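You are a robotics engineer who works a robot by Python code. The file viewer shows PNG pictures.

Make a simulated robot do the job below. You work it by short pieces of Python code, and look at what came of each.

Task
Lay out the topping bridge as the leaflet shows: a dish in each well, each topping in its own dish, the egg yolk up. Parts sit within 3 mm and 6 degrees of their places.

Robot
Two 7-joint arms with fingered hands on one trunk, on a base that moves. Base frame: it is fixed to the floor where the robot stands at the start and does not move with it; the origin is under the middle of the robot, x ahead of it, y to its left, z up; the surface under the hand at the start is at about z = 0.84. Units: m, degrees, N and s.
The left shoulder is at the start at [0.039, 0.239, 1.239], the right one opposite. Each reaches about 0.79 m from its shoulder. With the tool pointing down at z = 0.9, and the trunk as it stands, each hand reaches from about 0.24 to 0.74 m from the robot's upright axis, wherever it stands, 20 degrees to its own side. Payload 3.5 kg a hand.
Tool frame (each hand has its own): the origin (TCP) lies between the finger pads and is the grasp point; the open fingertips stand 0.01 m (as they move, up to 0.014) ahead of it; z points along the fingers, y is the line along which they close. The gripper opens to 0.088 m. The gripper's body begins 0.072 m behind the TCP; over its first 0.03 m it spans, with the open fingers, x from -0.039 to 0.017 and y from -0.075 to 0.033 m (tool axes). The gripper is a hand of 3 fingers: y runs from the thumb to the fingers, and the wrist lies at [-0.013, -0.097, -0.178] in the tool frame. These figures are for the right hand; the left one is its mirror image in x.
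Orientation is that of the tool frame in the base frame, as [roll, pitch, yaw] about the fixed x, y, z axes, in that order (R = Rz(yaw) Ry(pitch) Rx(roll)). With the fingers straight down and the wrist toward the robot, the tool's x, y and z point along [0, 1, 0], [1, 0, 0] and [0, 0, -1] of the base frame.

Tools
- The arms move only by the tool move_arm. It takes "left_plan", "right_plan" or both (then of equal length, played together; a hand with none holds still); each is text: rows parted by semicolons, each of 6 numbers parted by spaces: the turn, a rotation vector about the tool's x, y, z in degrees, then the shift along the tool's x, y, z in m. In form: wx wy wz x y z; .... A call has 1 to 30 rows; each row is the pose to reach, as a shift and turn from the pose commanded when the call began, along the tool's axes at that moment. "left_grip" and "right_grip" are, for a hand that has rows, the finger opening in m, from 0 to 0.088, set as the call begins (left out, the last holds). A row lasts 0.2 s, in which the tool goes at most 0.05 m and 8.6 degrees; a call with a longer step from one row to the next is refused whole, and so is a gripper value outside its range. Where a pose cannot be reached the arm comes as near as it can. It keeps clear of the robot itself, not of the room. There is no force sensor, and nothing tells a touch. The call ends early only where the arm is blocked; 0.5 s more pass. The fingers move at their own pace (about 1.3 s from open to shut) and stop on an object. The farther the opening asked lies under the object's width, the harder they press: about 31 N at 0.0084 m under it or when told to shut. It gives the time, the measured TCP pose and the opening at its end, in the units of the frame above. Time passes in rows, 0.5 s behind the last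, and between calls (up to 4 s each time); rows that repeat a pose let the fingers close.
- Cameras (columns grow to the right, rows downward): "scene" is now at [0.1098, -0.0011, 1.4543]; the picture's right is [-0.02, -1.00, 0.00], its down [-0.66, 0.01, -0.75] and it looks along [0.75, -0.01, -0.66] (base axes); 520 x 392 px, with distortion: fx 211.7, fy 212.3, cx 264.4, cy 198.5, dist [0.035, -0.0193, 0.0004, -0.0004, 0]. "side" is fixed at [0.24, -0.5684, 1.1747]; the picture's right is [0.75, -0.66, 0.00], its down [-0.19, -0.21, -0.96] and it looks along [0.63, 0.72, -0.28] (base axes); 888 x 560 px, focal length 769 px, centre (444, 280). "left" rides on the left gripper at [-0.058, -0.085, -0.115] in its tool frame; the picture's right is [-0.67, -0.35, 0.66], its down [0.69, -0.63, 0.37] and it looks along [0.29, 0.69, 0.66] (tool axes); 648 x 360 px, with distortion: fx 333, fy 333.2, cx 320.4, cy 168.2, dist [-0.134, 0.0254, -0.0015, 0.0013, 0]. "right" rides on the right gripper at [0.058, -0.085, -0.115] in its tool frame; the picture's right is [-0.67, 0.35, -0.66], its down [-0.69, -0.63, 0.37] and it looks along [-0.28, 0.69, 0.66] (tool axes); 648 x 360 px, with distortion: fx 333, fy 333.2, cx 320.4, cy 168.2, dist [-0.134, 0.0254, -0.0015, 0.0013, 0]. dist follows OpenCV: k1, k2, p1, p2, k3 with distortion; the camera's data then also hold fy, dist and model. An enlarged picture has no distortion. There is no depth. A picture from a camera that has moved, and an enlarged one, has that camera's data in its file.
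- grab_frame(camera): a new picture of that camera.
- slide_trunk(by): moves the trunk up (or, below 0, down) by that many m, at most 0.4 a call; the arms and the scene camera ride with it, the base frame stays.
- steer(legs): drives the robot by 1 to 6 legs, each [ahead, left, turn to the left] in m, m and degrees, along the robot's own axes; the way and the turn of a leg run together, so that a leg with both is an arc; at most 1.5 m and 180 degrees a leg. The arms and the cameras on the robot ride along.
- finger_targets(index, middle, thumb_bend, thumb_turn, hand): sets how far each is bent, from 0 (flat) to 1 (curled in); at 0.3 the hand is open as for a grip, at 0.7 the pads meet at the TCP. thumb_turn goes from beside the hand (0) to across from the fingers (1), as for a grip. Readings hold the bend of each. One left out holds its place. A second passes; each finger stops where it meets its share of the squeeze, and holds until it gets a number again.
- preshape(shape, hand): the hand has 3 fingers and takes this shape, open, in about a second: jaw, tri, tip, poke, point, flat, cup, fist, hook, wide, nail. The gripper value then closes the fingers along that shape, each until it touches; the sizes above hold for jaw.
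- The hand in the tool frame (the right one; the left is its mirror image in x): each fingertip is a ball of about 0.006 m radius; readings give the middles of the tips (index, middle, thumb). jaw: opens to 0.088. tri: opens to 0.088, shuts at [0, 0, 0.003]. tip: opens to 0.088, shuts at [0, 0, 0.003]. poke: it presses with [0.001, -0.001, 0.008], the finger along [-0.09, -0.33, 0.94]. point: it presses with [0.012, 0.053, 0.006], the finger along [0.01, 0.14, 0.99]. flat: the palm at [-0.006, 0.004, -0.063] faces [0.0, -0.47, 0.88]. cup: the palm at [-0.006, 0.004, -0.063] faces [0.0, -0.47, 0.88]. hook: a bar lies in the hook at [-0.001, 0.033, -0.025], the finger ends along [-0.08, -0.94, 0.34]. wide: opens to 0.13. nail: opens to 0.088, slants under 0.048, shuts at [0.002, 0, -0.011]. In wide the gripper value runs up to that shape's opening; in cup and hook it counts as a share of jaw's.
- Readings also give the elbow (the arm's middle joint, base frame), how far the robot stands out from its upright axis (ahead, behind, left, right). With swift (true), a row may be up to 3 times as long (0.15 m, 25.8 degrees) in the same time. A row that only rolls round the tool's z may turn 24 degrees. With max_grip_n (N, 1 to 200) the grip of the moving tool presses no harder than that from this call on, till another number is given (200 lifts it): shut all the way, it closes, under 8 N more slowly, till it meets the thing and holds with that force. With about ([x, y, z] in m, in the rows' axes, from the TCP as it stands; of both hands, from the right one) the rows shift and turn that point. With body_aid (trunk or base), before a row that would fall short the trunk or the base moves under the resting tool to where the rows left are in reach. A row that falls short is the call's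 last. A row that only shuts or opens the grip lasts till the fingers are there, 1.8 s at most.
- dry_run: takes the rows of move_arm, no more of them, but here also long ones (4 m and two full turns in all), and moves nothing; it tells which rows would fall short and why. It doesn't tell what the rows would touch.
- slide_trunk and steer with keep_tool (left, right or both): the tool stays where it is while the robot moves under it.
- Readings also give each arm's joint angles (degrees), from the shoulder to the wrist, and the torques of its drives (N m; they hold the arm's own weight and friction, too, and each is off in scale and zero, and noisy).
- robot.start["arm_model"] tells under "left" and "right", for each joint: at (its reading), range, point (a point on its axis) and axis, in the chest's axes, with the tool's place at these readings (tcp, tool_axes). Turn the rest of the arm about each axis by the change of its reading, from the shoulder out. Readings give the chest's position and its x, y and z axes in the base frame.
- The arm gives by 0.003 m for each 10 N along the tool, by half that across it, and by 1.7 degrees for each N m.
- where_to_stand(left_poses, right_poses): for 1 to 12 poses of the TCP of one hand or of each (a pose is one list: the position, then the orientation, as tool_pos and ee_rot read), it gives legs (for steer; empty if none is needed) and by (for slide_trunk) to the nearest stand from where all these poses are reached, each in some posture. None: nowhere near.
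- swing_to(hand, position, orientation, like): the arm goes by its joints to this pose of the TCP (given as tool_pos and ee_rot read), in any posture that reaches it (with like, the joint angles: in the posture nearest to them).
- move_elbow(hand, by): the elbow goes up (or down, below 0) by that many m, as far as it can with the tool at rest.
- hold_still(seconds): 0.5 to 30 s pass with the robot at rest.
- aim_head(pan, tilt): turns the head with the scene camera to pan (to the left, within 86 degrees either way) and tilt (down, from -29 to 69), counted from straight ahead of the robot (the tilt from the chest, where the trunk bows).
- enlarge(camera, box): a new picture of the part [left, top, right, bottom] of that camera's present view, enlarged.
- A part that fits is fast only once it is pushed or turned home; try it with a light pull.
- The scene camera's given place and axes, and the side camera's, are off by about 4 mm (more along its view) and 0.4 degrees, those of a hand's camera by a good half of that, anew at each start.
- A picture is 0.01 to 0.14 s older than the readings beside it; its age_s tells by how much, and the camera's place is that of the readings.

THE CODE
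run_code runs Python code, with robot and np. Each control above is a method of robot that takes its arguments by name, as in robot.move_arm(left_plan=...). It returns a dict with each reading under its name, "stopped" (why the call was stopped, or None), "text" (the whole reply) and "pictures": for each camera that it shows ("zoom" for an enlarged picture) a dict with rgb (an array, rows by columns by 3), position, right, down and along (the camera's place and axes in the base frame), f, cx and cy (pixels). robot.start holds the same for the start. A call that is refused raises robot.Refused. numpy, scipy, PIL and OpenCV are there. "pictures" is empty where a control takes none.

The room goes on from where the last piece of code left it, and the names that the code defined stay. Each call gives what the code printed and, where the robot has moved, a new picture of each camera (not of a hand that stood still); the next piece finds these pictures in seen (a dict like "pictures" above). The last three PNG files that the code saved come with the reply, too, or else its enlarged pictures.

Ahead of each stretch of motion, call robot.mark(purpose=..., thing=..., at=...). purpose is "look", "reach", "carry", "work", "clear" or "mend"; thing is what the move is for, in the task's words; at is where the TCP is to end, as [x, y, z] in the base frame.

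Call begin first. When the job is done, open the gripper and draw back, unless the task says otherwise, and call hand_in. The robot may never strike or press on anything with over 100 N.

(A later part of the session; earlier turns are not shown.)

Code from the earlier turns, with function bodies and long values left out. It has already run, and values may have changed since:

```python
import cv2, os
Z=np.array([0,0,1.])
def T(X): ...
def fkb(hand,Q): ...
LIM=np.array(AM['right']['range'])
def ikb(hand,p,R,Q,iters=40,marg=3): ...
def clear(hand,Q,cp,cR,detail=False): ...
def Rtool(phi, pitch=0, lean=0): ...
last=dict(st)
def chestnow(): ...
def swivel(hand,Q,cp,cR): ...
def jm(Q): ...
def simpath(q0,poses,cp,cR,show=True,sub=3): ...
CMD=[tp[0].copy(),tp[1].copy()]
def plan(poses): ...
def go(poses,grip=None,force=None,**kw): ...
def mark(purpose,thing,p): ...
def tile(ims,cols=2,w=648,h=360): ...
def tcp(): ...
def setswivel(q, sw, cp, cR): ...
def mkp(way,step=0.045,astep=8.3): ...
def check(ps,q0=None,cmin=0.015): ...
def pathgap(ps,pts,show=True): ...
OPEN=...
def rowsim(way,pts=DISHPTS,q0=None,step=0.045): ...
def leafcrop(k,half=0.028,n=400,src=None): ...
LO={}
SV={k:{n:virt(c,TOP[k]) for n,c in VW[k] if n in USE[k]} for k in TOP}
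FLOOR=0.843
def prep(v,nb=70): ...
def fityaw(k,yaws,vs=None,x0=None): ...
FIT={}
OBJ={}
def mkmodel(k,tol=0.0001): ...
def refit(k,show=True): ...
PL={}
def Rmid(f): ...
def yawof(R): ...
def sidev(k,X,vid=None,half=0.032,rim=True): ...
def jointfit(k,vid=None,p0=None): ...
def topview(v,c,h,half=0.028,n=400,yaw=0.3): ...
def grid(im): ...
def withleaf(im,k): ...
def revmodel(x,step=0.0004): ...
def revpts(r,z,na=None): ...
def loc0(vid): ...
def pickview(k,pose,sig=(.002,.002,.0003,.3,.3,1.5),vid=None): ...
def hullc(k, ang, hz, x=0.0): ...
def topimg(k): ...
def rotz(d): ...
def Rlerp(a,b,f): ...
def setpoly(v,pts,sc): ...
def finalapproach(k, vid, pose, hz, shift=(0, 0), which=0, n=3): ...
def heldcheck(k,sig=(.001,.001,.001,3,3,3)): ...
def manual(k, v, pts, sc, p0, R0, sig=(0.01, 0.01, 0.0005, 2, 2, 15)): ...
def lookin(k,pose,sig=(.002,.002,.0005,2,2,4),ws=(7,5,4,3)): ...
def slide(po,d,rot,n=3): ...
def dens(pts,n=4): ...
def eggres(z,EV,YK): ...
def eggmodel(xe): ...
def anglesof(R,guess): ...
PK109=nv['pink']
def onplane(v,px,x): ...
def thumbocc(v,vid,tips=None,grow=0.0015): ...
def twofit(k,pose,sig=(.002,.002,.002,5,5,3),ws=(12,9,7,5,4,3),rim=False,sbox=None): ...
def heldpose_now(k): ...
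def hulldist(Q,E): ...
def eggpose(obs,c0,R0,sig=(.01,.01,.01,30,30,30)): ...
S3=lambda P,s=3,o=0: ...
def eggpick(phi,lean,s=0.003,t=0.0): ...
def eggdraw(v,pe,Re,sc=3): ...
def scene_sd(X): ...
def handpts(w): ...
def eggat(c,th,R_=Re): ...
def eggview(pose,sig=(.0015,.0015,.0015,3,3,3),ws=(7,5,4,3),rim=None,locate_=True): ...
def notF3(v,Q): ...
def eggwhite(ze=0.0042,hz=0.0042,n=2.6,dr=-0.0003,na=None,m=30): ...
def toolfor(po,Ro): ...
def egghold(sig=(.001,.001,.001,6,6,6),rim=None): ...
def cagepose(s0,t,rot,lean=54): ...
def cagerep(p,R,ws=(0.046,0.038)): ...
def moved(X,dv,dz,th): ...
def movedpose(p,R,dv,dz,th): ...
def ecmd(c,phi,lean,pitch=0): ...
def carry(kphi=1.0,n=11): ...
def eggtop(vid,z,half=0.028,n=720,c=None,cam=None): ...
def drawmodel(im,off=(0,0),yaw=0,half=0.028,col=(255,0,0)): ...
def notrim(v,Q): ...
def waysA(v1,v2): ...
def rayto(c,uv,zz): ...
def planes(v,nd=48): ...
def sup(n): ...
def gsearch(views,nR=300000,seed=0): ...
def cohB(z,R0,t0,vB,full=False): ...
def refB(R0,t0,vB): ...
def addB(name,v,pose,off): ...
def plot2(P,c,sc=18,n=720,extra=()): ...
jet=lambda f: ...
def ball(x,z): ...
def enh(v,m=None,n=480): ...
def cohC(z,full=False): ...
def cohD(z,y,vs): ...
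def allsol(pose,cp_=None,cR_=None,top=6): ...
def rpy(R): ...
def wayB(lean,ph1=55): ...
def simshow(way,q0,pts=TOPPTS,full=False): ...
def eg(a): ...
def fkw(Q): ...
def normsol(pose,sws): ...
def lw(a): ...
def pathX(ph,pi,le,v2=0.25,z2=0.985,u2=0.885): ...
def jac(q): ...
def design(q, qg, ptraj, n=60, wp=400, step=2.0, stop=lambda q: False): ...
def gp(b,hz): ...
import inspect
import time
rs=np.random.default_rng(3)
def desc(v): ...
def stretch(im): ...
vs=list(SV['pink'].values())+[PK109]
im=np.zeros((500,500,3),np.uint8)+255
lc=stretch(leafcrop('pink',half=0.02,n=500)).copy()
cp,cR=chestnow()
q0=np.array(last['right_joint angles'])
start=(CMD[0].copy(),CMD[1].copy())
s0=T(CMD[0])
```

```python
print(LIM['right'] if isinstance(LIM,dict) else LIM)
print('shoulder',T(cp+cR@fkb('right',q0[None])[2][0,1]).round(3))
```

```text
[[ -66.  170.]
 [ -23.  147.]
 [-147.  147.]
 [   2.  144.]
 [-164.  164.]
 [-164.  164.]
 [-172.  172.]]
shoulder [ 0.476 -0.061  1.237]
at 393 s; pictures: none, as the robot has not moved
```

```python
P0=np.r_[OBJ['pink'][:2],FLOOR];print(T(P0))
for phi in (2,92,-88):
    for pitch,lean in ((0,0),(0,-15),(10,-15),(0,15),(15,0)):
        R=Rtool(phi,pitch,lean);print(phi,pitch,lean);allsol((P0+Z*0.011-R[:,2]*0.003,R),top=4)
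```

```text
[ 1.00992846 -0.28288335  0.843     ]
2 0 0
    [-38.  89. -80.  63. -61. -39. -93.] sw 123 jm 28 back 2
    [-28.  29.  97.  63.  55. -71.   3.] sw -62 jm 38 back 2
    [-28.  89. -96.  63. 101.  44.  67.] sw 129 jm 38 back 2
    [ -11.   87. -125.   62.  -47.  -52.  -83.] sw 143 jm 22 back 2
2 0 -15
    [-27.  27.  89.  70.  39. -70.  11.] sw -58 jm 39 back 2
    [ -36.   94.  -76.   70.  -42.  -22. -132.] sw 116 jm 30 back 2
    [  -5.   93. -119.   70.  -44.  -31. -113.] sw 131 jm 28 back 2
    [-19.  95. -99.  70. 123.  27.  45.] sw 124 jm 41 back 2
2 10 -15
    [-35.  21.  77.  76.  35. -53.  20.] sw -43 jm 31 back 6
    [ -21.   94.  -96.   76.  -16.  -39. -141.] sw 123 jm 31 back 6
    [ -5.  26. 118.  76.  25. -64. -19.] sw -95 jm 29 back 6
    [  -2.   92. -123.   76.  142.   43.   28.] sw 133 jm 22 back 6
2 0 15
    [ -24.   79. -115.   49.  -45.  -67.  -63.] sw 146 jm 32 back 2
    [-40.  33.  82.  49.  88. -61.  -2.] sw -39 jm 26 back 2
    [-34.  81. -94.  50.  91.  61.  79.] sw 134 jm 32 back 2
    [-20.  37. 123.  49.  57. -82. -10.] sw -89 jm 24 back 2
2 15 0
    [-29.  19.  93.  71.  57. -51.  -4.] sw -56 jm 37 back 8
    [ -24.   88. -100.   71.  -23.  -58. -112.] sw 131 jm 42 back 8
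    [ -16.   87. -112.   71.  128.   60.   40.] sw 137 jm 35 back 8
    [ -53.   86.  -56.   71.  -31.  -48. -128.] sw 111 jm 13 back 8
92 0 0
   none
92 0 -15
   none
92 10 -15
   none
92 0 15
   none
92 15 0
   none
-88 0 0
    [ -4.  48. 114.  43. -18. -95. 103.] sw -102 jm 33 back -11
    [ -24.   47.   75.   43.   33. -105.  125.] sw -50 jm 41 back -11
    [-27.  87. -69.  43. -55.  55. -87.] sw 98 jm 39 back -11
    [-41.  82. -36.  42. 133. -63. 131.] sw 77 jm 25 back -11
-88 0 -15
   none
-88 10 -15
   none
-88 0 15
    [ -7.  34. 104.  64.  -4. -92. 109.] sw -88 jm 43 back 23
    [  -8.   95. -102.   64.  -47.   24.  -56.] sw 115 jm 45 back 23
    [-21.  95. -84.  64. 135. -27. 144.] sw 109 jm 28 back 23
    [-36.  38.  63.  63.  42. -98. 142.] sw -31 jm 30 back 23
-88 15 0
    [-20.  84. -66.  40. 131. -69. 144.] sw 88 jm 28 back -10
    [ -3.  46. 103.  40. -28. -94. 114.] sw -94 jm 38 back -10
    [-10.  85. -87.  41. -72.  64. -75.] sw 101 jm 39 back -10
    [ -21.   48.   64.   40.   25. -107.  135.] sw -43 jm 37 back -10
at 393 s; pictures: none, as the robot has not moved
```

```python
def ev(way,q0):
    ps=mkp(way);qq=simpath(q0,ps,cp,cR,show=False,sub=2);D=clear('right',qq,cp,cR,True);s=swivel('right',qq,cp,cR)
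    pp,RR,P,_=fkb('right',qq);err=np.linalg.norm(cp+pp@cR.T-np.array([p for p,_ in ps]),axis=1)
    return dict(q=qq[-1],sw=s[-1],leaf=D['leaf'].min(),shelf=D['shelf'].min(),jm=jm(qq).min(),q6=np.abs(qq[:,5]).min(),step=np.abs(np.diff(np.r_[[q0],qq],axis=0)).max(),err=err.max(),n=len(ps),qq=qq)
def pe(e): return '%s sw %.0f leaf %.0f shelf %.0f jm %.0f q6 %.0f step %.0f err %.1f n %d'%(e['q'].round(0),e['sw'],e['leaf']*1e3,e['shelf']*1e3,e['jm'],e['q6'],e['step'],e['err']*1e3,e['n'])
for ln in (-20,-15,-10,-5,0,8):
  for ph in (-10,10):
    way=[start,lw((s0[0],s0[1]-0.003,0.925,92,2,-15)),lw((0.885,0.29,0.965,68,2,-15)),lw((0.92,0.14,0.986,6,3,-14)),lw((0.955,-0.07,0.955,ph,0,ln)),lw((1.002,-0.27,0.905,2,0,ln)),lw((1.005,-0.283,0.857,2,0,ln))]
    e=ev(way,q0);print(ln,ph,pe(e))
```

```text
-20 -10 [-61.  90. -37.  72.  -2. -16. 168.] sw 98 leaf 44 shelf 41 jm 2 q6 16 step 93 err 18.5 n 23
-20 10 [-61.  90. -37.  72.  -2. -16. 168.] sw 98 leaf 44 shelf 42 jm 2 q6 16 step 93 err 87.7 n 23
-15 -10 [  78.  135. -145.   84.  -17.  -14.  170.] sw 62 leaf 44 shelf 40 jm 2 q6 12 step 39 err 260.7 n 23
-15 10 [  78.  135. -145.   84.  -17.  -14.  170.] sw 62 leaf 44 shelf 40 jm 2 q6 12 step 30 err 260.7 n 23
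-10 -10 [  89.  145. -145.   78.  -13.   -6.  149.] sw 48 leaf 44 shelf 39 jm 2 q6 5 step 38 err 247.7 n 23
-10 10 [  89.  145. -145.   78.  -14.   -6.  150.] sw 48 leaf 44 shelf 39 jm 2 q6 5 step 27 err 247.7 n 23
-5 -10 [  92.  145. -145.   77.  -24.   -2.  155.] sw 45 leaf 44 shelf 38 jm 2 q6 0 step 30 err 260.2 n 23
-5 10 [  92.  145. -145.   77.  -28.   -2.  159.] sw 45 leaf 44 shelf 38 jm 2 q6 0 step 27 err 260.3 n 23
0 -10 [  96.  145. -145.   76.  -27.    2.  153.] sw 42 leaf 44 shelf 39 jm 2 q6 2 step 27 err 272.9 n 23
0 10 [  96.  145. -145.   76.  -32.    2.  158.] sw 42 leaf 44 shelf 38 jm 2 q6 1 step 27 err 272.9 n 23
8 -10 [  99.  145. -145.   75.   -9.    9.  130.] sw 39 leaf 44 shelf 39 jm 2 q6 3 step 31 err 293.1 n 23
8 10 [  99.  145. -145.   75.   -8.    9.  129.] sw 39 leaf 44 shelf 38 jm 2 q6 2 step 34 err 293.1 n 23
at 393 s; pictures: none, as the robot has not moved
```

```python
ln=-15;ph=-10
way=[start,lw((s0[0],s0[1]-0.003,0.925,92,2,-15)),lw((0.885,0.29,0.965,68,2,-15)),lw((0.92,0.14,0.986,6,3,-14)),lw((0.955,-0.07,0.955,ph,0,ln)),lw((1.002,-0.27,0.905,2,0,ln)),lw((1.005,-0.283,0.857,2,0,ln))]
_=simshow(way,q0,OPEN,full=True)
```

```text
[0.894 0.351 0.917] [ 18.  85. -38.  69.  98. -29. -12.] sw 18 jm 62 leaf 44 err 0.1 elb [ 0.77 -0.    1.2 ]
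   [0.892 0.34  0.941] [ 18.  91. -41.  77.  87. -29.  11.] sw 23 jm 56 leaf 69 err 0.1 elb [ 0.77 -0.01  1.23]
   [0.888 0.317 0.956] [ 14.  97. -40.  86.  72. -31.  38.] sw 28 jm 50 leaf 85 err 0.1 elb [ 0.78 -0.02  1.26]
   [0.885 0.293 0.964] [  9. 103. -39.  93.  63. -36.  59.] sw 33 jm 44 shelf 67 err 0.1 elb [ 0.77 -0.03  1.29]
   [0.886 0.273 0.969] [  7. 106. -39.  97.  60. -41.  74.] sw 36 jm 41 shelf 57 err 0.1 elb [ 0.77 -0.04  1.3 ]
   [0.888 0.255 0.974] [  5. 108. -39. 100.  61. -47.  85.] sw 39 jm 39 shelf 51 err 0.1 elb [ 0.77 -0.04  1.31]
   [0.893 0.238 0.978] [  5. 110. -39. 101.  64. -53.  95.] sw 40 jm 37 shelf 47 err 0.1 elb [ 0.77 -0.04  1.32]
   [0.898 0.22  0.981] [  4. 111. -40. 102.  67. -58. 102.] sw 42 jm 36 shelf 45 err 0.1 elb [ 0.76 -0.04  1.33]
   [0.904 0.201 0.983] [  4. 113. -40. 103.  71. -63. 109.] sw 43 jm 34 shelf 44 err 0.1 elb [ 0.76 -0.04  1.34]
   [0.91  0.18  0.985] [  3. 114. -41. 103.  76. -66. 115.] sw 46 jm 33 shelf 43 err 0.1 elb [ 0.76 -0.04  1.34]
   [0.916 0.156 0.986] [  2. 116. -43. 103.  80. -68. 121.] sw 48 jm 31 shelf 42 err 0.1 elb [ 0.76 -0.04  1.35]
   [0.923 0.122 0.985] [ -0. 119. -46. 103.  83. -65. 124.] sw 55 jm 28 shelf 45 err 0.1 elb [ 0.75 -0.04  1.36]
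   [0.931 0.078 0.98 ] [ -2. 124. -53. 105.  82. -56. 126.] sw 64 jm 23 shelf 44 err 0.1 elb [ 0.74 -0.04  1.38]
   [0.937 0.035 0.974] [ -4. 126. -60. 106.  79. -48. 128.] sw 72 jm 21 shelf 41 err 0.1 elb [ 0.74 -0.04  1.39]
   [ 0.944 -0.009  0.966] [ -6. 127. -66. 106.  75. -41. 130.] sw 79 jm 20 shelf 40 err 0.1 elb [ 0.73 -0.04  1.39]
   [ 0.952 -0.053  0.958] [ -8. 126. -72. 105.  71. -34. 132.] sw 85 jm 21 shelf 40 err 0.1 elb [ 0.74 -0.04  1.39]
   [ 0.96  -0.096  0.951] [ -8. 125. -79. 103.  59. -26. 138.] sw 92 jm 22 shelf 42 err 0.1 elb [ 0.74 -0.05  1.38]
   [ 0.97  -0.14   0.944] [ -3. 122. -91. 101.  37. -20. 153.] sw 98 jm 19 back 42 err 0.1 elb [ 0.75 -0.06  1.37]
   [ 0.98  -0.183  0.937] [  17.  120. -117.   96.   11.  -17.  170.] sw 100 jm 2 back 32 err 0.9 elb [ 0.75 -0.08  1.36]
   [ 0.991 -0.225  0.928] [  56.  123. -145.   89.   -3.  -15.  170.] sw 87 jm 2 back 6 err 87.7 elb [ 0.75 -0.11  1.35]
   [ 1.001 -0.265  0.91 ] [  68.  132. -145.   86.  -14.  -12.  170.] sw 72 jm 2 back -22 err 174.1 elb [ 0.74 -0.15  1.35]
   [ 1.004 -0.28   0.876] [  75.  135. -145.   85.  -17.  -13.  170.] sw 65 jm 2 back -35 err 231.8 elb [ 0.73 -0.17  1.35]
   [ 1.005 -0.283  0.857] [  78.  135. -145.   84.  -17.  -14.  170.] sw 62 jm 2 back -39 err 261.0 elb [ 0.73 -0.17  1.34]
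at 393 s; pictures: none, as the robot has not moved
```

```python
r=robot.dry_run(right_plan=plan(mkp(way)));print(r['text'][:900])
# leg 1 candidates: to a mid point, elbow change, on to pink
for mid in ((0.90,0.22,0.975,60,0,-5),(0.91,0.14,0.985,40,0,0),(0.92,0.05,0.975,20,0,0)):
    w1=[start,lw((s0[0],s0[1]-0.003,0.925,92,2,-15)),lw((0.887,0.30,0.962,76,1,-12)),lw(mid)]
    e=ev(w1,q0);print(mid,pe(e))
    for sw in (20,10,0,-10,-20,-30):
        q1,z1=setswivel(e['q'],sw,cp,cR)
        w2=[lw(mid),lw((0.955,-0.09,0.955,5,0,-5)),lw((1.002,-0.27,0.905,2,0,-5)),lw((1.005,-0.283,0.857,2,0,-5))]
        print('   ',sw,q1.round(0),round(z1,3),'->',pe(ev(w2,q1)))
```

```text
every row is in reach
right fingertips at the last pose, as now bent (base frame): [[1.058, -0.137, 0.854], [1.031, -0.137, 0.898], [1.013, -0.146, 0.854]]
(0.9, 0.22, 0.975, 60, 0, -5) [  1. 118. -50.  97.  68. -12.  67.] sw 56 leaf 41 shelf 42 jm 29 q6 12 step 21 err 0.1 n 7
    20 [ 108.  120. -143.   96.   73.  -27.   50.] 1.314 -> [  95.  145. -145.   77.   41.   -5.   88.] sw 43 leaf 86 shelf 60 jm 2 q6 1 step 9 err 260.3 n 14
    10 [ 108.  120. -143.   96.   73.  -27.   50.] 1.314 -> [  95.  145. -145.   77.   41.   -5.   88.] sw 43 leaf 86 shelf 60 jm 2 q6 1 step 9 err 260.3 n 14
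    0 [ 108.  120. -143.   96.   73.  -27.   50.] 1.314 -> [  95.  145. -145.   77.   41.   -5.   88.] sw 43 leaf 86 shelf 60 jm 2 q6 1 step 9 err 260.3 n 14
    -10 [ 108.  120. -143.   96.   73.  -27.   50.] 1.314 -> [  95.  145. -145.   77.   41.   -5.   88.] sw 43 leaf 86 shelf 60 jm 2 q6 1 step 9 err 260.3 n 14
    -20 [ 108.  120. -143.   96.   73.  -27.   50.] 1.314 -> [  95.  145. -145.   77.   41.   -5.   88.] sw 43 leaf 86 shelf 60 jm 2 q6 1 step 9 err 260.3 n 14
    -30 [ 108.  120. -143.   96.   73.  -27.   50.] 1.314 -> [  95.  145. -145.   77.   41.   -5.   88.] sw 43 leaf 86 shelf 60 jm 2 q6 1 step 9 err 260.3 n 14
(0.91, 0.14, 0.985, 40, 0, 0) [ 18. 126. -77. 107.  33. -13. 119.] sw 65 leaf 43 shelf 35 jm 21 q6 13 step 23 err 0.1 n 9
    20 [ 110.  139. -137.  105.   69.  -44.   66.] 1.281 -> [  95.  145. -145.   77.   41.   -5.   88.] sw 43 leaf 96 shelf 70 jm 2 q6 1 step 9 err 260.3 n 12
    10 [ 116.  142. -138.  104.   70.  -49.   64.] 1.261 -> [  95.  145. -145.   77.   41.   -5.   88.] sw 43 leaf 95 shelf 70 jm 2 q6 1 step 10 err 260.3 n 12
    0 [ 116.  142. -138.  104.   70.  -49.   64.] 1.261 -> [  95.  145. -145.   77.   41.   -5.   88.] sw 43 leaf 95 shelf 70 jm 2 q6 1 step 10 err 260.3 n 12
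    -10 [ 116.  142. -138.  104.   70.  -49.   64.] 1.261 -> [  95.  145. -145.   77.   41.   -5.   88.] sw 43 leaf 95 shelf 70 jm 2 q6 1 step 10 err 260.3 n 12
    -20 [ 116.  142. -138.  104.   70.  -49.   64.] 1.261 -> [  95.  145. -145.   77.   41.   -5.   88.] sw 43 leaf 95 shelf 70 jm 2 q6 1 step 10 err 260.3 n 12
    -30 [ 116.  142. -138.  104.   70.  -49.   64.] 1.261 -> [  95.  145. -145.   77.   41.   -5.   88.] sw 43 leaf 95 shelf 70 jm 2 q6 1 step 10 err 260.3 n 12
(0.92, 0.05, 0.975, 20, 0, 0) [ 17. 130. -87. 113.  20. -21. 152.] sw 74 leaf 44 shelf 39 jm 17 q6 21 step 24 err 0.1 n 11
    20 [  90.  143. -131.  111.   58.  -44.   95.] 1.319 -> [  95.  145. -145.   77.   42.   -5.   87.] sw 43 leaf 101 shelf 70 jm 2 q6 1 step 9 err 260.3 n 10
    10 [  90.  143. -131.  111.   58.  -44.   95.] 1.319 -> [  95.  145. -145.   77.   42.   -5.   87.] sw 43 leaf 101 shelf 70 jm 2 q6 1 step 9 err 260.3 n 10
    0 [  90.  143. -131.  111.   58.  -44.   95.] 1.319 -> [  95.  145. -145.   77.   42.   -5.   87.] sw 43 leaf 101 shelf 70 jm 2 q6 1 step 9 err 260.3 n 10
    -10 [  90.  143. -131.  111.   58.  -44.   95.] 1.319 -> [  95.  145. -145.   77.   42.   -5.   87.] sw 43 leaf 101 shelf 70 jm 2 q6 1 step 9 err 260.3 n 10
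    -20 [  90.  143. -131.  111.   58.  -44.   95.] 1.319 -> [  95.  145. -145.   77.   42.   -5.   87.] sw 43 leaf 101 shelf 70 jm 2 q6 1 step 9 err 260.3 n 10
    -30 [  90.  143. -131.  111.   58.  -44.   95.] 1.319 -> [  95.  145. -145.   77.   42.   -5.   87.] sw 43 leaf 101 shelf 70 jm 2 q6 1 step 9 err 260.3 n 10
at 393 s; pictures: scene, side
```

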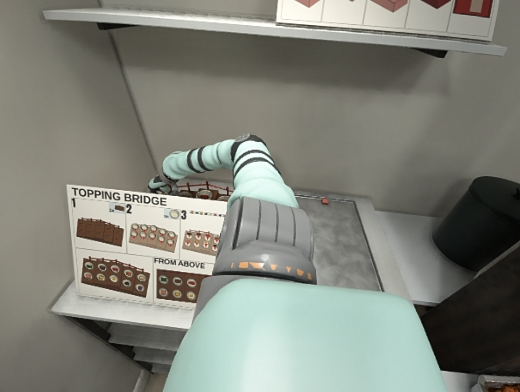

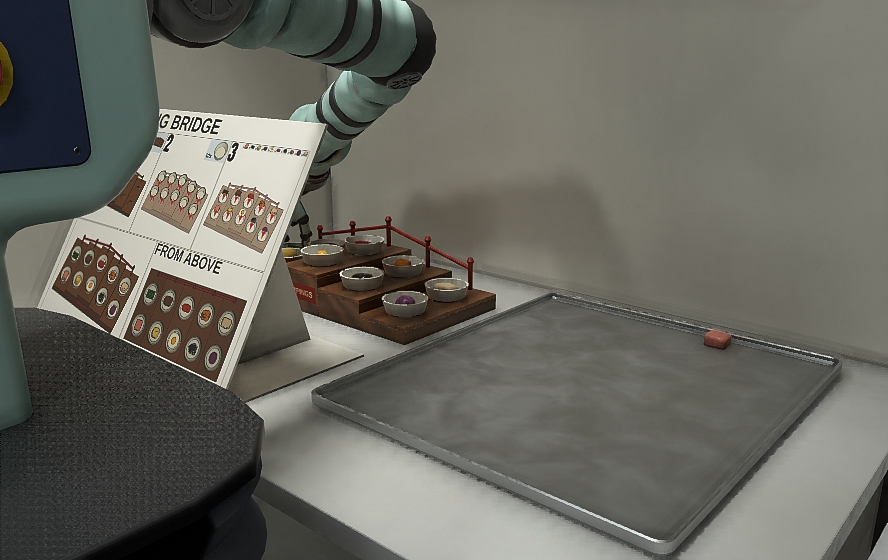

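```python
def selfwalk(q,sign,n=70,step=4):
    q=np.array(q,float)[None];p,R,_,_=fkb('right',q);out=[q[0]];prev=None
    for it in range(n):
        pp,RR,P,A=fkb('right',q);J=np.concatenate([np.cross(A,pp[:,None,:]-P),A],2)[0].T
        nv=np.linalg.svd(J)[2][-1];nv=nv*np.sign(nv[2]*sign if prev is None else nv@prev);prev=nv
        q2,e=ikb('right',p,R,q+nv*step,iters=4)
        if e[0]>1e-3 or jm(q2)[0]<3:break
        q=q2;out.append(q[0])
    return np.array(out)
def showloop(q,ev_=6):
    Q=np.r_[selfwalk(q,-1)[::-1],selfwalk(q,1)[1:]];D=clear('right',Q,cp,cR,True);s=swivel('right',Q,cp,cR);P=fkb('right',Q)[2]
    for i in list(range(0,len(Q),ev_))+[len(Q)-1]: print('   ',Q[i].round(0),'sw %.0f'%s[i],T(cp+cR@P[i,3]).round(3),'leaf %.0f shelf %.0f'%(D['leaf'][i]*1e3,D['shelf'][i]*1e3))
    return Q
for mid in ((0.887,0.30,0.962,76,1,-12),(0.90,0.22,0.975,60,0,-5)):
    w1=[start,lw((s0[0],s0[1]-0.003,0.925,92,2,-15)),lw(mid)]
    e=ev(w1,q0);print(mid,pe(e));showloop(e['q'])
```

```text
(0.887, 0.3, 0.962, 76, 1, -12) [ 12. 102. -42.  87.  79. -27.  35.] sw 33 leaf 44 shelf 70 jm 45 q6 27 step 19 err 0.1 n 4
    [  99.  101. -143.   87.   68.  -13.   48.] sw 49 [0.759 0.01  1.328] leaf 82 shelf 50
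    [  84.  103. -125.   88.   72.  -16.   43.] sw 45 [ 0.763 -0.     1.318] leaf 82 shelf 52
    [  69.  104. -107.   89.   74.  -19.   41.] sw 43 [ 0.766 -0.007  1.311] leaf 82 shelf 54
    [ 53. 104. -89.  89.  76. -21.  39.] sw 41 [ 0.768 -0.013  1.305] leaf 82 shelf 57
    [ 37. 104. -72.  89.  77. -23.  38.] sw 39 [ 0.77  -0.019  1.298] leaf 82 shelf 60
    [ 22. 103. -54.  88.  78. -25.  36.] sw 36 [ 0.772 -0.025  1.29 ] leaf 82 shelf 65
    [  7. 101. -36.  87.  79. -29.  34.] sw 31 [ 0.775 -0.033  1.277] leaf 82 shelf 73
    [ -5.  95. -17.  86.  79. -36.  32.] sw 23 [ 0.778 -0.047  1.252] leaf 82 shelf 93
    [-10.  85.  -1.  86.  77. -48.  28.] sw 7 [ 0.777 -0.063  1.205] leaf 68 shelf 136
    [ -7.  72.  12.  86.  73. -62.  23.] sw -13 [ 0.765 -0.069  1.146] leaf 37 shelf 190
    [ -2.  59.  23.  87.  69. -76.  17.] sw -33 [ 0.74  -0.056  1.088] leaf 9 shelf 190
    [  6.  46.  34.  87.  63. -89.  10.] sw -54 [ 0.705 -0.026  1.041] leaf -13 shelf 190
    [ 15.  36.  46.  88.  55. -99.   1.] sw -75 [0.664 0.017 1.013] leaf -31 shelf 190
    [  25.   27.   58.   88.   46. -105.   -9.] sw -94 [0.625 0.068 1.007] leaf -60 shelf 190
    [  36.   22.   71.   88.   35. -107.  -22.] sw -112 [0.593 0.117 1.02 ] leaf -32 shelf 190
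    [  47.   19.   83.   89.   23. -106.  -35.] sw -129 [0.57  0.159 1.048] leaf -50 shelf 190
    [  57.   19.   94.   89.   11. -101.  -48.] sw -145 [0.557 0.193 1.085] leaf -45 shelf 190
    [ 67.  20. 105.  89.  -1. -95. -61.] sw -160 [0.552 0.219 1.129] leaf -35 shelf 190
    [ 70.  21. 109.  89.  -4. -93. -65.] sw -165 [0.552 0.225 1.145] leaf -26 shelf 190
(0.9, 0.22, 0.975, 60, 0, -5) [  2. 118. -50.  97.  68. -12.  67.] sw 56 leaf 42 shelf 42 jm 29 q6 12 step 16 err 0.1 n 7
    [ 108.  120. -143.   96.   73.  -27.   50.] sw 35 [ 0.764 -0.085  1.314] leaf 86 shelf 53
    [  90.  118. -129.   97.   72.  -23.   54.] sw 40 [ 0.763 -0.075  1.327] leaf 86 shelf 46
    [  72.  116. -113.   98.   72.  -21.   56.] sw 44 [ 0.762 -0.068  1.335] leaf 86 shelf 43
    [ 55. 116. -97.  98.  71. -19.  58.] sw 47 [ 0.761 -0.062  1.34 ] leaf 86 shelf 42
    [ 37. 116. -81.  98.  71. -17.  60.] sw 49 [ 0.759 -0.057  1.345] leaf 86 shelf 41
    [ 19. 116. -65.  98.  70. -15.  63.] sw 52 [ 0.757 -0.051  1.35 ] leaf 86 shelf 41
    [  2. 118. -50.  97.  68. -12.  67.] sw 56 [ 0.754 -0.043  1.356] leaf 86 shelf 43
    [-14. 120. -37.  96.  61.  -9.  75.] sw 61 [ 0.748 -0.031  1.363] leaf 86 shelf 46
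    [-24. 122. -31.  95.  47.  -6.  90.] sw 65 [ 0.743 -0.02   1.369] leaf 86 shelf 44
    [-28. 124. -29.  95.  31.  -5. 108.] sw 67 [ 0.74  -0.013  1.373] leaf 86 shelf 44
    [-30. 125. -27.  95.  15.  -4. 125.] sw 69 [ 0.738 -0.008  1.375] leaf 86 shelf 44
    [-32. 126. -27.  95.  -1.  -4. 142.] sw 70 [ 0.736 -0.004  1.376] leaf 86 shelf 44
    [-34. 127. -26.  95. -18.  -4. 160.] sw 72 [0.733 0.    1.378] leaf 86 shelf 44
    [-35. 127. -26.  95. -26.  -5. 168.] sw 73 [0.732 0.003 1.379] leaf 86 shelf 44
at 393 s; pictures: none, as the robot has not moved
```

```python
mid=(0.887,0.30,0.962,76,1,-12)
w1=[start,lw((s0[0],s0[1]-0.003,0.925,92,2,-15)),lw(mid)];e1=ev(w1,q0)
for sw in (20,15,10,5,0):
    q1,z1=setswivel(e1['q'],sw,cp,cR)
    for ph in (20,45):
      for ln in (-10,0):
        w2=[lw(mid),lw((0.915,0.14,0.985,ph,0,-5)),lw((0.96,-0.07,0.955,5,0,ln)),lw((1.002,-0.27,0.905,2,0,ln)),lw((1.005,-0.283,0.857,2,0,ln))]
        e2=ev(w2,q1);print(sw,ph,ln,q1.round(0),round(z1,3),'->',pe(e2))
```

```text
20 20 -10 [ -7.  94. -14.  86.  79. -38.  31.] 1.246 -> [  89.  145. -145.   78.  -14.   -6.  150.] sw 48 leaf 69 shelf 37 jm 2 q6 5 step 29 err 247.7 n 19
20 20 0 [ -7.  94. -14.  86.  79. -38.  31.] 1.246 -> [  96.  145. -145.   76.  -30.    2.  156.] sw 42 leaf 69 shelf 36 jm 2 q6 0 step 21 err 272.9 n 19
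20 45 -10 [ -7.  94. -14.  86.  79. -38.  31.] 1.246 -> [  89.  145. -145.   78.  -14.   -6.  150.] sw 48 leaf 79 shelf 34 jm 2 q6 5 step 38 err 247.7 n 16
20 45 0 [ -7.  94. -14.  86.  79. -38.  31.] 1.246 -> [  96.  145. -145.   76.  -25.    2.  151.] sw 42 leaf 79 shelf 34 jm 2 q6 0 step 38 err 272.9 n 16
15 20 -10 [ -9.  90.  -8.  86.  78. -42.  30.] 1.23 -> [-57.  37.  49.  69.  61. -45.  36.] sw -1 leaf 69 shelf 74 jm 2 q6 43 step 14 err 0.9 n 19
15 20 0 [ -9.  90.  -8.  86.  78. -42.  30.] 1.23 -> [-55.  36.  53.  64.  78. -42.  21.] sw -5 leaf 69 shelf 74 jm 2 q6 42 step 14 err 0.9 n 19
15 45 -10 [ -9.  90.  -8.  86.  78. -42.  30.] 1.23 -> [-57.  37.  49.  69.  61. -45.  36.] sw -1 leaf 79 shelf 69 jm 2 q6 37 step 26 err 0.9 n 16
15 45 0 [ -9.  90.  -8.  86.  78. -42.  30.] 1.23 -> [-55.  36.  53.  64.  78. -42.  21.] sw -5 leaf 79 shelf 69 jm 2 q6 37 step 26 err 0.9 n 16
10 20 -10 [ -9.  87.  -4.  86.  78. -45.  29.] 1.217 -> [-57.  37.  49.  69.  61. -45.  36.] sw -1 leaf 69 shelf 92 jm 2 q6 45 step 13 err 0.9 n 19
10 20 0 [ -9.  87.  -4.  86.  78. -45.  29.] 1.217 -> [-55.  36.  53.  64.  78. -42.  21.] sw -5 leaf 69 shelf 92 jm 2 q6 42 step 13 err 0.9 n 19
10 45 -10 [ -9.  87.  -4.  86.  78. -45.  29.] 1.217 -> [-57.  37.  49.  69.  61. -45.  36.] sw -1 leaf 79 shelf 89 jm 2 q6 43 step 19 err 0.9 n 16
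10 45 0 [ -9.  87.  -4.  86.  78. -45.  29.] 1.217 -> [-55.  36.  53.  64.  78. -42.  21.] sw -5 leaf 79 shelf 89 jm 2 q6 42 step 19 err 0.9 n 16
5 20 -10 [-10.  84.   0.  86.  77. -49.  27.] 1.2 -> [-57.  37.  49.  69.  61. -45.  36.] sw -1 leaf 69 shelf 114 jm 2 q6 45 step 13 err 0.9 n 19
5 20 0 [-10.  84.   0.  86.  77. -49.  27.] 1.2 -> [-55.  36.  53.  64.  78. -42.  21.] sw -5 leaf 69 shelf 114 jm 2 q6 42 step 13 err 0.9 n 19
5 45 -10 [-10.  84.   0.  86.  77. -49.  27.] 1.2 -> [-57.  37.  49.  69.  61. -45.  36.] sw -1 leaf 79 shelf 112 jm 2 q6 45 step 15 err 0.9 n 16
5 45 0 [-10.  84.   0.  86.  77. -49.  27.] 1.2 -> [-55.  36.  53.  64.  78. -42.  21.] sw -5 leaf 79 shelf 112 jm 2 q6 42 step 15 err 0.9 n 16
0 20 -10 [ -9.  80.   4.  86.  76. -53.  26.] 1.185 -> [-57.  37.  49.  69.  61. -45.  36.] sw -1 leaf 63 shelf 133 jm 2 q6 45 step 12 err 0.9 n 19
0 20 0 [ -9.  80.   4.  86.  76. -53.  26.] 1.185 -> [-55.  36.  53.  64.  78. -42.  21.] sw -5 leaf 63 shelf 133 jm 2 q6 42 step 12 err 0.9 n 19
0 45 -10 [ -9.  80.   4.  86.  76. -53.  26.] 1.185 -> [-57.  37.  49.  69.  61. -45.  36.] sw -1 leaf 74 shelf 132 jm 2 q6 45 step 13 err 0.9 n 16
0 45 0 [ -9.  80.   4.  86.  76. -53.  26.] 1.185 -> [-55.  36.  53.  64.  78. -42.  21.] sw -5 leaf 74 shelf 132 jm 2 q6 42 step 13 err 0.9 n 16
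at 393 s; pictures: none, as the robot has not moved
```

```python
q1,z1=setswivel(e1['q'],0,cp,cR)
w2=[lw(mid),lw((0.915,0.14,0.985,20,0,-5)),lw((0.96,-0.07,0.955,5,0,0)),lw((1.002,-0.27,0.905,2,0,0)),lw((1.005,-0.283,0.857,2,0,0))]
_=simshow(w2,q1,OPEN,full=True)
# elbow-up search with crossing
res=[];t0=time.time()
wA=[start,lw((s0[0],s0[1]-0.003,0.925,92,2,-15)),lw((0.885,0.29,0.965,68,2,-15)),lw((0.92,0.14,0.986,6,3,-14))]
qA=ev(wA,q0)['q']
while time.time()-t0<40:
    ln=rs.uniform(-15,5)
    a=[(rs.uniform(0.94,0.975),-0.03,rs.uniform(0.935,0.96),rs.uniform(-25,20),rs.uniform(-15,8),rs.uniform(-20,15)),
       (rs.uniform(0.96,1.0),-0.15,rs.uniform(0.90,0.94),rs.uniform(-25,20),rs.uniform(-15,8),rs.uniform(-20,15)),(1.002,-0.27,0.895,2,0,ln),(1.005,-0.283,0.857,2,0,ln)]
    e=ev([wA[-1]]+[lw(x) for x in a],qA);res.append((a,e))
print(len(res))
for a,e in sorted([r for r in res if r[1]['err']<0.002],key=lambda r:-r[1]['jm']+0.3*r[1]['step'])[:10]: print(np.round(a[:3],3).tolist(),pe(e))
```

```text
[0.888 0.293 0.967] [-12.  81.   6.  88.  73. -55.  34.] sw 1 jm 54 leaf 63 err 0.1 elb [ 0.78 -0.07  1.19]
   [0.89  0.278 0.973] [-16.  82.   9.  91.  70. -58.  46.] sw 2 jm 50 leaf 71 err 0.1 elb [ 0.78 -0.08  1.2 ]
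   [0.893 0.258 0.978] [-22.  82.  14.  95.  68. -63.  58.] sw 3 jm 44 leaf 69 err 0.1 elb [ 0.78 -0.1   1.2 ]
   [0.897 0.235 0.981] [-28.  82.  19.  98.  68. -68.  68.] sw 3 jm 38 leaf 70 err 0.1 elb [ 0.78 -0.11  1.21]
   [0.902 0.21  0.983] [-33.  80.  24. 100.  67. -73.  77.] sw 3 jm 33 leaf 74 err 0.1 elb [ 0.77 -0.13  1.21]
   [0.907 0.182 0.985] [-38.  78.  29. 102.  68. -79.  85.] sw 2 jm 28 leaf 81 err 0.1 elb [ 0.77 -0.14  1.21]
   [0.913 0.153 0.985] [-42.  76.  33. 104.  69. -83.  92.] sw 2 jm 24 leaf 89 err 0.1 elb [ 0.76 -0.16  1.21]
   [0.92  0.115 0.984] [-47.  71.  39. 106.  69. -85.  95.] sw 0 jm 19 leaf 94 err 0.1 elb [ 0.75 -0.19  1.2 ]
   [0.929 0.072 0.979] [-52.  64.  43. 108.  67. -83.  92.] sw -1 jm 14 back 85 err 0.1 elb [ 0.74 -0.22  1.19]
   [0.938 0.029 0.973] [-56.  58.  46. 108.  65. -80.  89.] sw -2 jm 10 back 75 err 0.1 elb [ 0.72 -0.25  1.19]
   [ 0.948 -0.014  0.965] [-59.  53.  49. 107.  64. -76.  85.] sw -2 jm 7 back 65 err 0.1 elb [ 0.7  -0.28  1.18]
   [ 0.957 -0.056  0.957] [-61.  48.  50. 105.  63. -71.  80.] sw -2 jm 5 back 55 err 0.1 elb [ 0.68 -0.3   1.18]
   [ 0.966 -0.099  0.95 ] [-64.  44.  52. 101.  64. -66.  73.] sw -1 jm 2 back 46 err 0.1 elb [ 0.66 -0.31  1.18]
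   [ 0.975 -0.142  0.944] [-64.  41.  53.  97.  66. -61.  64.] sw -2 jm 2 back 37 err 0.6 elb [ 0.65 -0.32  1.18]
   [ 0.984 -0.185  0.937] [-64.  38.  55.  91.  68. -57.  54.] sw -3 jm 2 back 28 err 0.5 elb [ 0.64 -0.33  1.17]
   [ 0.993 -0.227  0.927] [-64.  36.  56.  84.  72. -53.  43.] sw -2 jm 2 back 19 err 0.1 elb [ 0.63 -0.33  1.17]
   [ 1.001 -0.266  0.909] [-62.  36.  56.  75.  77. -48.  32.] sw -3 jm 4 back 11 err 0.1 elb [ 0.63 -0.33  1.16]
   [ 1.004 -0.28   0.876] [-58.  36.  54.  68.  78. -44.  24.] sw -4 jm 8 back 8 err 0.1 elb [ 0.63 -0.32  1.14]
   [ 1.005 -0.283  0.857] [-55.  35.  53.  64.  78. -42.  21.] sw -5 jm 11 back 7 err 0.1 elb [ 0.64 -0.31  1.13]
138
[[0.971, -0.03, 0.949, -23.457, -13.55, 6.082], [0.97, -0.15, 0.921, 11.733, 3.69, 14.774], [1.002, -0.27, 0.895, 2.0, 0.0, 1.549]] [ -18.   88. -112.   63.  103.   51.   68.] sw 137 leaf 90 shelf 31 jm 22 q6 6 step 17 err 0.1 n 15
[[0.942, -0.03, 0.943, 6.574, -12.999, -13.509], [0.964, -0.15, 0.932, -13.043, -11.735, 2.799], [1.002, -0.27, 0.895, 2.0, 0.0, -6.058]] [ -13.   91. -115.   68.  110.   42.   61.] sw 135 leaf 84 shelf 36 jm 22 q6 3 step 17 err 0.1 n 13
[[0.955, -0.03, 0.949, 8.668, -13.475, 1.472], [0.996, -0.15, 0.919, 11.812, 5.088, 10.841], [1.002, -0.27, 0.895, 2.0, 0.0, 3.199]] [ -24.   88. -105.   62.  101.   51.   69.] sw 135 leaf 88 shelf 31 jm 19 q6 5 step 24 err 0.1 n 12
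[[0.953, -0.03, 0.95, 4.84, -13.519, 2.62], [0.985, -0.15, 0.9, -19.653, -3.968, 9.065], [1.002, -0.27, 0.895, 2.0, 0.0, -14.031]] [-29.  95. -88.  71. 123.  26.  42.] sw 121 leaf 88 shelf 30 jm 19 q6 1 step 26 err 0.3 n 14
[[0.963, -0.03, 0.951, -12.684, -13.442, 3.719], [0.975, -0.15, 0.935, -14.801, 2.043, 5.587], [1.002, -0.27, 0.895, 2.0, 0.0, -1.136]] [-43.  90. -73.  65. 100.  37.  62.] sw 119 leaf 91 shelf 29 jm 20 q6 5 step 40 err 0.1 n 12
[[0.955, -0.03, 0.946, 7.699, -14.902, 1.619], [0.998, -0.15, 0.928, 7.788, -1.336, -13.474], [1.002, -0.27, 0.895, 2.0, 0.0, -8.789]] [ -15.   93. -109.   69.  113.   37.   57.] sw 131 leaf 88 shelf 31 jm 20 q6 2 step 45 err 0.1 n 12
[[0.954, -0.03, 0.956, 15.442, -5.587, -18.836], [0.966, -0.15, 0.917, -13.783, -12.401, -6.216], [1.002, -0.27, 0.895, 2.0, 0.0, -0.306]] [ -24.   90. -102.   65.  103.   45.   66.] sw 132 leaf 84 shelf 37 jm 20 q6 2 step 46 err 0.1 n 14
[[0.959, -0.03, 0.954, -9.083, -10.639, 2.988], [0.963, -0.15, 0.92, 11.707, -10.721, 5.439], [1.002, -0.27, 0.895, 2.0, 0.0, 4.759]] [  -8.   83. -134.   60.  107.   62.   73.] sw 152 leaf 82 shelf 29 jm 12 q6 1 step 23 err 0.1 n 12
[[0.946, -0.03, 0.944, 7.533, -9.944, -5.526], [0.965, -0.15, 0.932, -9.716, -11.184, -9.565], [1.002, -0.27, 0.895, 2.0, 0.0, 4.82]] [  -9.   83. -133.   60.  107.   61.   73.] sw 151 leaf 82 shelf 36 jm 13 q6 2 step 42 err 0.1 n 12
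[[0.962, -0.03, 0.942, 17.937, -8.176, -9.854], [0.994, -0.15, 0.937, -5.047, -14.421, -0.181], [1.002, -0.27, 0.895, 2.0, 0.0, -0.531]] [  -2.   85. -138.   64.  109.   56.   70.] sw 150 leaf 76 shelf 38 jm 8 q6 1 step 25 err 0.1 n 13
at 393 s; pictures: none, as the robot has not moved
```

```python
res=[];t0=time.time()
Q1={sw:setswivel(e1['q'],sw,cp,cR)[0] for sw in (0,-8,-16)}
while time.time()-t0<50:
    ln=rs.choice([-10,-5,0]);sw=rs.choice([0,-8,-16])
    a=[(rs.uniform(0.88,0.95),0.14,rs.uniform(0.98,0.99),rs.uniform(0,70),rs.uniform(-15,8),rs.uniform(-20,15)),
       (rs.uniform(0.94,0.99),-0.07,rs.uniform(0.915,0.955),rs.uniform(0,60),rs.uniform(-15,8),rs.uniform(-20,15)),(1.002,-0.27,0.895,2,0,ln),(1.005,-0.283,0.857,2,0,ln)]
    e=ev([lw(mid)]+[lw(x) for x in a],Q1[sw]);res.append((sw,a,e))
print(len(res))
for s_ in (0,-8,-16):
  for sw,a,e in sorted([r for r in res if r[2]['err']<0.002 and r[0]==s_],key=lambda r:-r[2]['jm'])[:5]: print(sw,np.round(a[:3],3).tolist(),pe(e))
```

```text
140
0 [[0.926, 0.14, 0.986, 1.674, 0.155, 5.364], [0.953, -0.07, 0.931, 31.224, -13.667, 11.206], [1.002, -0.27, 0.895, 2.0, 0.0, 0.0]] [-52.  34.  58.  64.  75. -46.  19.] sw -12 leaf 58 shelf 146 jm 7 q6 46 step 17 err 0.1 n 22
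0 [[0.913, 0.14, 0.986, 15.864, -9.898, -16.074], [0.966, -0.07, 0.934, 53.538, 1.348, 9.56], [1.002, -0.27, 0.895, 2.0, 0.0, 0.0]] [-54.  34.  56.  64.  76. -44.  20.] sw -9 leaf 62 shelf 93 jm 7 q6 44 step 24 err 0.1 n 22
0 [[0.882, 0.14, 0.988, 31.257, -6.103, -17.957], [0.981, -0.07, 0.933, 16.632, -14.962, -5.122], [1.002, -0.27, 0.895, 2.0, 0.0, 0.0]] [-53.  34.  57.  64.  76. -45.  19.] sw -10 leaf 53 shelf 107 jm 7 q6 45 step 13 err 0.1 n 18
0 [[0.913, 0.14, 0.985, 26.069, -10.293, -16.145], [0.947, -0.07, 0.938, 32.25, -6.169, 3.996], [1.002, -0.27, 0.895, 2.0, 0.0, -5.0]] [-54.  34.  55.  67.  67. -46.  27.] sw -8 leaf 64 shelf 99 jm 5 q6 46 step 14 err 0.1 n 18
0 [[0.897, 0.14, 0.984, 24.462, -10.874, 1.032], [0.968, -0.07, 0.944, 17.183, -10.373, 8.328], [1.002, -0.27, 0.895, 2.0, 0.0, -5.0]] [-55.  35.  54.  67.  68. -45.  28.] sw -7 leaf 63 shelf 121 jm 5 q6 45 step 10 err 0.1 n 19
-8 [[0.95, 0.14, 0.984, 14.911, 1.775, 2.77], [0.975, -0.07, 0.936, 47.738, -10.56, 12.006], [1.002, -0.27, 0.895, 2.0, 0.0, 0.0]] [-52.  33.  59.  64.  75. -47.  19.] sw -13 leaf 47 shelf 168 jm 9 q6 47 step 18 err 0.1 n 21
-8 [[0.944, 0.14, 0.988, 52.915, -14.011, -12.461], [0.989, -0.07, 0.92, 46.877, 7.863, -14.283], [1.002, -0.27, 0.895, 2.0, 0.0, -10.0]] [-53.  34.  55.  69.  59. -50.  32.] sw -10 leaf 58 shelf 128 jm 8 q6 42 step 9 err 0.1 n 17
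-8 [[0.927, 0.14, 0.987, 36.293, -13.541, -19.795], [0.949, -0.07, 0.925, 56.129, 0.928, 2.141], [1.002, -0.27, 0.895, 2.0, 0.0, -5.0]] [-52.  34.  57.  67.  66. -48.  26.] sw -11 leaf 53 shelf 117 jm 8 q6 48 step 20 err 0.1 n 19
-8 [[0.932, 0.14, 0.983, 16.114, -6.855, -17.444], [0.984, -0.07, 0.921, 28.903, -7.388, -3.92], [1.002, -0.27, 0.895, 2.0, 0.0, 0.0]] [-53.  34.  58.  64.  76. -46.  19.] sw -11 leaf 48 shelf 125 jm 7 q6 46 step 13 err 0.1 n 20
-8 [[0.895, 0.14, 0.986, 55.483, -12.243, -8.331], [0.974, -0.07, 0.924, 55.413, -8.739, 2.665], [1.002, -0.27, 0.895, 2.0, 0.0, -10.0]] [-53.  34.  55.  69.  59. -50.  32.] sw -10 leaf 61 shelf 136 jm 7 q6 50 step 11 err 0.1 n 18
-16 [[0.889, 0.14, 0.984, 3.592, -2.738, -13.948], [0.97, -0.07, 0.951, 6.074, -5.84, 12.263], [1.002, -0.27, 0.895, 2.0, 0.0, 0.0]] [-47.  30.  68.  64.  71. -53.  16.] sw -24 leaf 33 shelf 166 jm 14 q6 53 step 13 err 0.1 n 21
-16 [[0.887, 0.14, 0.98, 17.174, -4.224, -12.68], [0.94, -0.07, 0.92, 33.395, -8.287, 12.074], [1.002, -0.27, 0.895, 2.0, 0.0, 0.0]] [-48.  31.  66.  64.  71. -52.  17.] sw -22 leaf 35 shelf 169 jm 14 q6 52 step 16 err 0.1 n 20
-16 [[0.88, 0.14, 0.982, 42.819, -7.092, -19.158], [0.982, -0.07, 0.953, 11.714, -10.412, 6.117], [1.002, -0.27, 0.895, 2.0, 0.0, 0.0]] [-47.  31.  66.  64.  71. -52.  16.] sw -22 leaf 45 shelf 163 jm 13 q6 52 step 12 err 0.1 n 17
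-16 [[0.893, 0.14, 0.984, 21.146, 5.24, -18.611], [0.971, -0.07, 0.948, 8.883, -8.761, -9.824], [1.002, -0.27, 0.895, 2.0, 0.0, 0.0]] [-48.  31.  65.  64.  72. -52.  17.] sw -21 leaf 37 shelf 178 jm 12 q6 52 step 13 err 0.1 n 19
-16 [[0.914, 0.14, 0.98, 33.316, -9.62, 5.055], [0.976, -0.07, 0.938, 50.256, -1.19, -4.102], [1.002, -0.27, 0.895, 2.0, 0.0, -5.0]] [-48.  31.  64.  67.  64. -53.  23.] sw -20 leaf 39 shelf 158 jm 12 q6 53 step 14 err 0.1 n 19
at 393 s; pictures: none, as the robot has not moved
```

```python
def walkto(q,q3):
    Q=selfwalk(q,np.sign(q3-q[2]),n=60,step=2);j=np.argmin(abs(Q[:,2]-q3));Q=Q[:j+1];D=clear('right',Q,cp,cR,True);P=fkb('right',Q)[2]
    return Q[-1],(cp+P[:,3]@cR.T)[:,2],D['leaf'].min(),D['shelf'].min()
ln=-5
for mid in ((0.887,0.30,0.975,76,1,-12),(0.887,0.28,0.985,70,0,-12),(0.90,0.28,0.985,70,0,-8),(0.90,0.27,0.985,55,0,-10)):
    w1=[start,lw((s0[0],s0[1]-0.003,0.925,92,2,-15)),lw(mid)];e1=ev(w1,q0);print(mid,pe(e1))
    for q3 in (14,20,26):
        q1,zz,lf,sh=walkto(e1['q'],q3)
        w2=[lw(mid),lw((0.905,0.14,0.985,40,-6,-12)),lw((0.975,-0.07,0.94,15,-7,-2)),lw((1.002,-0.27,0.895,2,0,ln)),lw((1.005,-0.283,0.857,2,0,ln))]
        e2=ev(w2,q1);print('   ',q1.round(0),'dz %.3f (max rise %.3f) leaf %.0f'%(zz[-1]-zz[0],zz.max()-zz[0],lf*1e3),'->',pe(e2))
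```

```text
(0.887, 0.3, 0.975, 76, 1, -12) [ 12. 104. -42.  88.  82. -28.  34.] sw 34 leaf 44 shelf 63 jm 43 q6 28 step 18 err 0.1 n 4
    [ -7.  72.  14.  87.  74. -65.  23.] dz -0.147 (max rise 0.000) leaf 36 -> [-51.  33.  60.  67.  66. -50.  25.] sw -15 leaf 48 shelf 158 jm 10 q6 50 step 10 err 0.1 n 17
    [ -4.  65.  20.  87.  72. -73.  20.] dz -0.177 (max rise 0.000) leaf 20 -> [-47.  30.  66.  67.  63. -54.  21.] sw -24 leaf 31 shelf 158 jm 15 q6 54 step 10 err 0.1 n 17
    [ -0.  57.  26.  88.  69. -81.  17.] dz -0.209 (max rise 0.000) leaf 4 -> [-41.  28.  75.  67.  60. -60.  17.] sw -35 leaf 14 shelf 158 jm 22 q6 60 step 10 err 0.1 n 17
(0.887, 0.28, 0.985, 70, 0, -12) [ 10. 109. -43.  93.  77. -29.  47.] sw 39 leaf 43 shelf 50 jm 38 q6 29 step 20 err 0.1 n 5
    [-15.  78.  14.  91.  74. -64.  35.] dz -0.134 (max rise 0.000) leaf 64 -> [-54.  34.  55.  67.  67. -46.  27.] sw -9 leaf 67 shelf 146 jm 6 q6 46 step 9 err 0.1 n 16
    [-10.  69.  20.  92.  72. -74.  32.] dz -0.178 (max rise 0.000) leaf 41 -> [-49.  31.  63.  67.  64. -52.  23.] sw -20 leaf 51 shelf 158 jm 13 q6 52 step 9 err 0.1 n 16
    [ -6.  63.  25.  92.  70. -81.  29.] dz -0.209 (max rise 0.000) leaf 25 -> [-44.  29.  70.  67.  61. -57.  20.] sw -29 leaf 35 shelf 158 jm 18 q6 57 step 9 err 0.1 n 16
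(0.9, 0.28, 0.985, 70, 0, -8) [  9. 108. -43.  88.  93. -25.  31.] sw 39 leaf 43 shelf 52 jm 39 q6 25 step 15 err 0.1 n 5
    [-15.  80.  14.  86.  82. -59.  29.] dz -0.123 (max rise 0.000) leaf 67 -> [-55.  36.  52.  67.  68. -44.  28.] sw -4 leaf 79 shelf 131 jm 4 q6 44 step 11 err 0.1 n 16
    [-10.  71.  20.  86.  78. -70.  27.] dz -0.165 (max rise 0.000) leaf 44 -> [-51.  32.  60.  67.  65. -50.  24.] sw -15 leaf 56 shelf 158 jm 10 q6 50 step 11 err 0.1 n 16
    [ -5.  63.  26.  87.  75. -79.  24.] dz -0.204 (max rise 0.000) leaf 22 -> [-45.  29.  69.  67.  62. -56.  20.] sw -27 leaf 34 shelf 158 jm 17 q6 56 step 10 err 0.1 n 16
(0.9, 0.27, 0.985, 55, 0, -10) [ 11. 108. -43.  93.  74. -39.  67.] sw 37 leaf 43 shelf 51 jm 39 q6 28 step 19 err 0.1 n 7
    [-13.  78.  14.  91.  70. -72.  54.] dz -0.136 (max rise 0.000) leaf 60 -> [-53.  34.  56.  67.  67. -47.  26.] sw -10 leaf 73 shelf 152 jm 7 q6 47 step 10 err 0.1 n 15
    [ -9.  68.  20.  91.  67. -81.  49.] dz -0.180 (max rise 0.000) leaf 36 -> [-48.  31.  65.  67.  64. -53.  22.] sw -22 leaf 50 shelf 158 jm 14 q6 53 step 8 err 0.1 n 15
    [ -4.  61.  26.  92.  64. -89.  45.] dz -0.216 (max rise 0.000) leaf 17 -> [-43.  29.  72.  67.  60. -59.  18.] sw -32 leaf 31 shelf 158 jm 20 q6 59 step 7 err 0.1 n 15
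at 393 s; pictures: none, as the robot has not moved
```

```python
mid=(0.887,0.28,0.985,70,0,-12)
w1=[start,lw((s0[0],s0[1]-0.002,0.922,92,2,-15)),lw(mid)];e1=ev(w1,q0)
q1=walkto(e1['q'],20)[0]
for ln in (-10,-5):
    w2=[lw(mid),lw((0.905,0.14,0.985,40,-6,-12)),lw((0.975,-0.07,0.94,15,-7,-4)),lw((1.002,-0.27,0.895,2,0,ln)),lw((0.995,-0.283,0.857,2,0,ln))]
    e2=ev(w2,q1);print(pe(e2))
    w3=w2[::-1];e3=ev(w3,e2['q']);print(' back',pe(e3))
    for q3 in (-20,-30,-40):
        q4,zz,lf,sh=walkto(e3['q'],q3)
        e4=ev([lw(mid),lw((0.825,0.34,0.93,88,0,ln)),lw((0.815,0.351,0.883,90,0,ln))],q4);print('    ',q4.round(0),round(zz[-1]-zz[0],3),'shelf %.0f'%(sh*1e3),pe(e4))
ps,qq=rowsim(w1,OPEN)
print((pathgap(ps,OPEN,False)*1e3).round(0),[T(p).round(3).tolist() for p,_ in ps])
```

```text
[-50.  30.  60.  73.  57. -54.  31.] sw -17 leaf 52 shelf 158 jm 12 q6 54 step 9 err 0.1 n 16
 back [-10.  70.  20.  92.  72. -73.  32.] sw -18 leaf 41 shelf 157 jm 12 q6 57 step 9 err 0.1 n 16
     [-11. 106. -19.  92.  78. -32.  46.] 0.168 shelf 54 [ 11.  77. -26.  81.  76. -39.  15.] sw 6 leaf 19 shelf 69 jm 46 q6 37 step 13 err 0.1 n 5
     [ -2. 108. -30.  92.  78. -30.  47.] 0.173 shelf 52 [ 13.  80. -32.  81.  76. -35.  17.] sw 12 leaf 27 shelf 62 jm 43 q6 34 step 14 err 0.1 n 5
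     [  8. 108. -40.  93.  77. -30.  47.] 0.176 shelf 50 [ 18.  83. -41.  81.  77. -31.  19.] sw 17 leaf 37 shelf 58 jm 42 q6 31 step 14 err 0.1 n 5
[-50.  29.  63.  70.  63. -53.  25.] sw -19 leaf 52 shelf 158 jm 12 q6 53 step 9 err 0.1 n 16
 back [-10.  70.  20.  92.  72. -73.  32.] sw -18 leaf 42 shelf 157 jm 13 q6 56 step 9 err 0.1 n 16
     [-11. 106. -19.  92.  78. -32.  46.] 0.167 shelf 54 [ 11.  77. -25.  77.  88. -39.   6.] sw 5 leaf 17 shelf 69 jm 46 q6 36 step 16 err 0.1 n 5
     [ -2. 108. -30.  92.  78. -30.  47.] 0.173 shelf 51 [ 13.  80. -31.  78.  89. -35.   6.] sw 11 leaf 25 shelf 62 jm 43 q6 33 step 17 err 0.1 n 5
     [  8. 108. -40.  93.  77. -30.  47.] 0.176 shelf 50 [ 18.  83. -40.  78.  92. -31.   6.] sw 17 leaf 35 shelf 58 jm 42 q6 31 step 18 err 0.1 n 5
5 rows q [ 10. 109. -43.  93.  77. -29.  47.] sw 39 leaf [42, 66, 86, 75, 70] {'shelf': 0.05} gap 0.031
[24. 31. 56. 70. 78.] [[0.894, 0.352, 0.914], [0.893, 0.344, 0.943], [0.891, 0.322, 0.968], [0.889, 0.296, 0.981], [0.887, 0.28, 0.985]]
at 393 s; pictures: none, as the robot has not moved
```

```python
ps=mkp(w1);ps=[(CMD[0]+Z*0.008,CMD[1].copy())]+ps
assert check(ps,cmin=0.025)
mark('clear','green topping',ps[-1][0]);go(ps)
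old=PL['green']
vid=lookin('green',old,sig=(.002,.002,.0003,.5,.5,4))
```

```text
6 rows; pred q [ 10. 109. -43.  93.  77. -29.  47.] sw 39 jm 38 {'leaf': 0.034, 'shelf': 0.05, 'table': 0.053} every row is in reach
t 395.0 stop None | TCP(uvz) [0.8868 0.2793 0.9847] phi 70.1 zax [ 0.198 -0.065 -0.978] w 0.0327 | q [8.6, 109.9, -42.4, 93.7, 76.4, -27.6, 48.2] elb [ 0.767 -0.035  1.322] chest z 1.238
EXTRA {"right joints allow a turn about the tool's z of": [100.0, 0.0]}
   err mm [-0.2 -0.7 -0.3] deg [-0.4 -0.  -0. ] swivel 40 leaf 0.069 tips [[-0.0005, 0.0235, 0.003], [-0.0074, -0.0032, -0.0399], [-0.0005, -0.023, 0.003]]
view 185 [-0.7  0.5 -0.5 -1.6  0.4  0.7] n 629 med 0.23 inl 0.99 | true-cmd uvz [-0.7 -0.9 -0.9] [-0.27 -0.02 -0.09] {'sB0': [0.6, -0.1], 'sB1': [-0.8, 0.8], 'sB2': [0.8, -0.7], 'sF0': [-0.6, 0.1], 'sF1': [0.5, 1.0], 'sF2': [0.3, -0.5]}
  edge fit green d(uvz) mm [ 0.   0.  -0.1] rot [-0.  -0.1 -0.1] | n 158 med 0.09 mean 0.07 sd [0.2 0.3 0.3] [0.5 0.5 0.6]
>> green off target (uvz mm) [1.4 1.4 0.1] yaw 2.2 up [0.002 0.005 1.   ]
tips [[-2.7, -52.7, 118.5], [-20.4, -95.7, 118.0]] gap [ 95.4 115.7]
at 395 s; pictures: scene, right, side, z1.png
```

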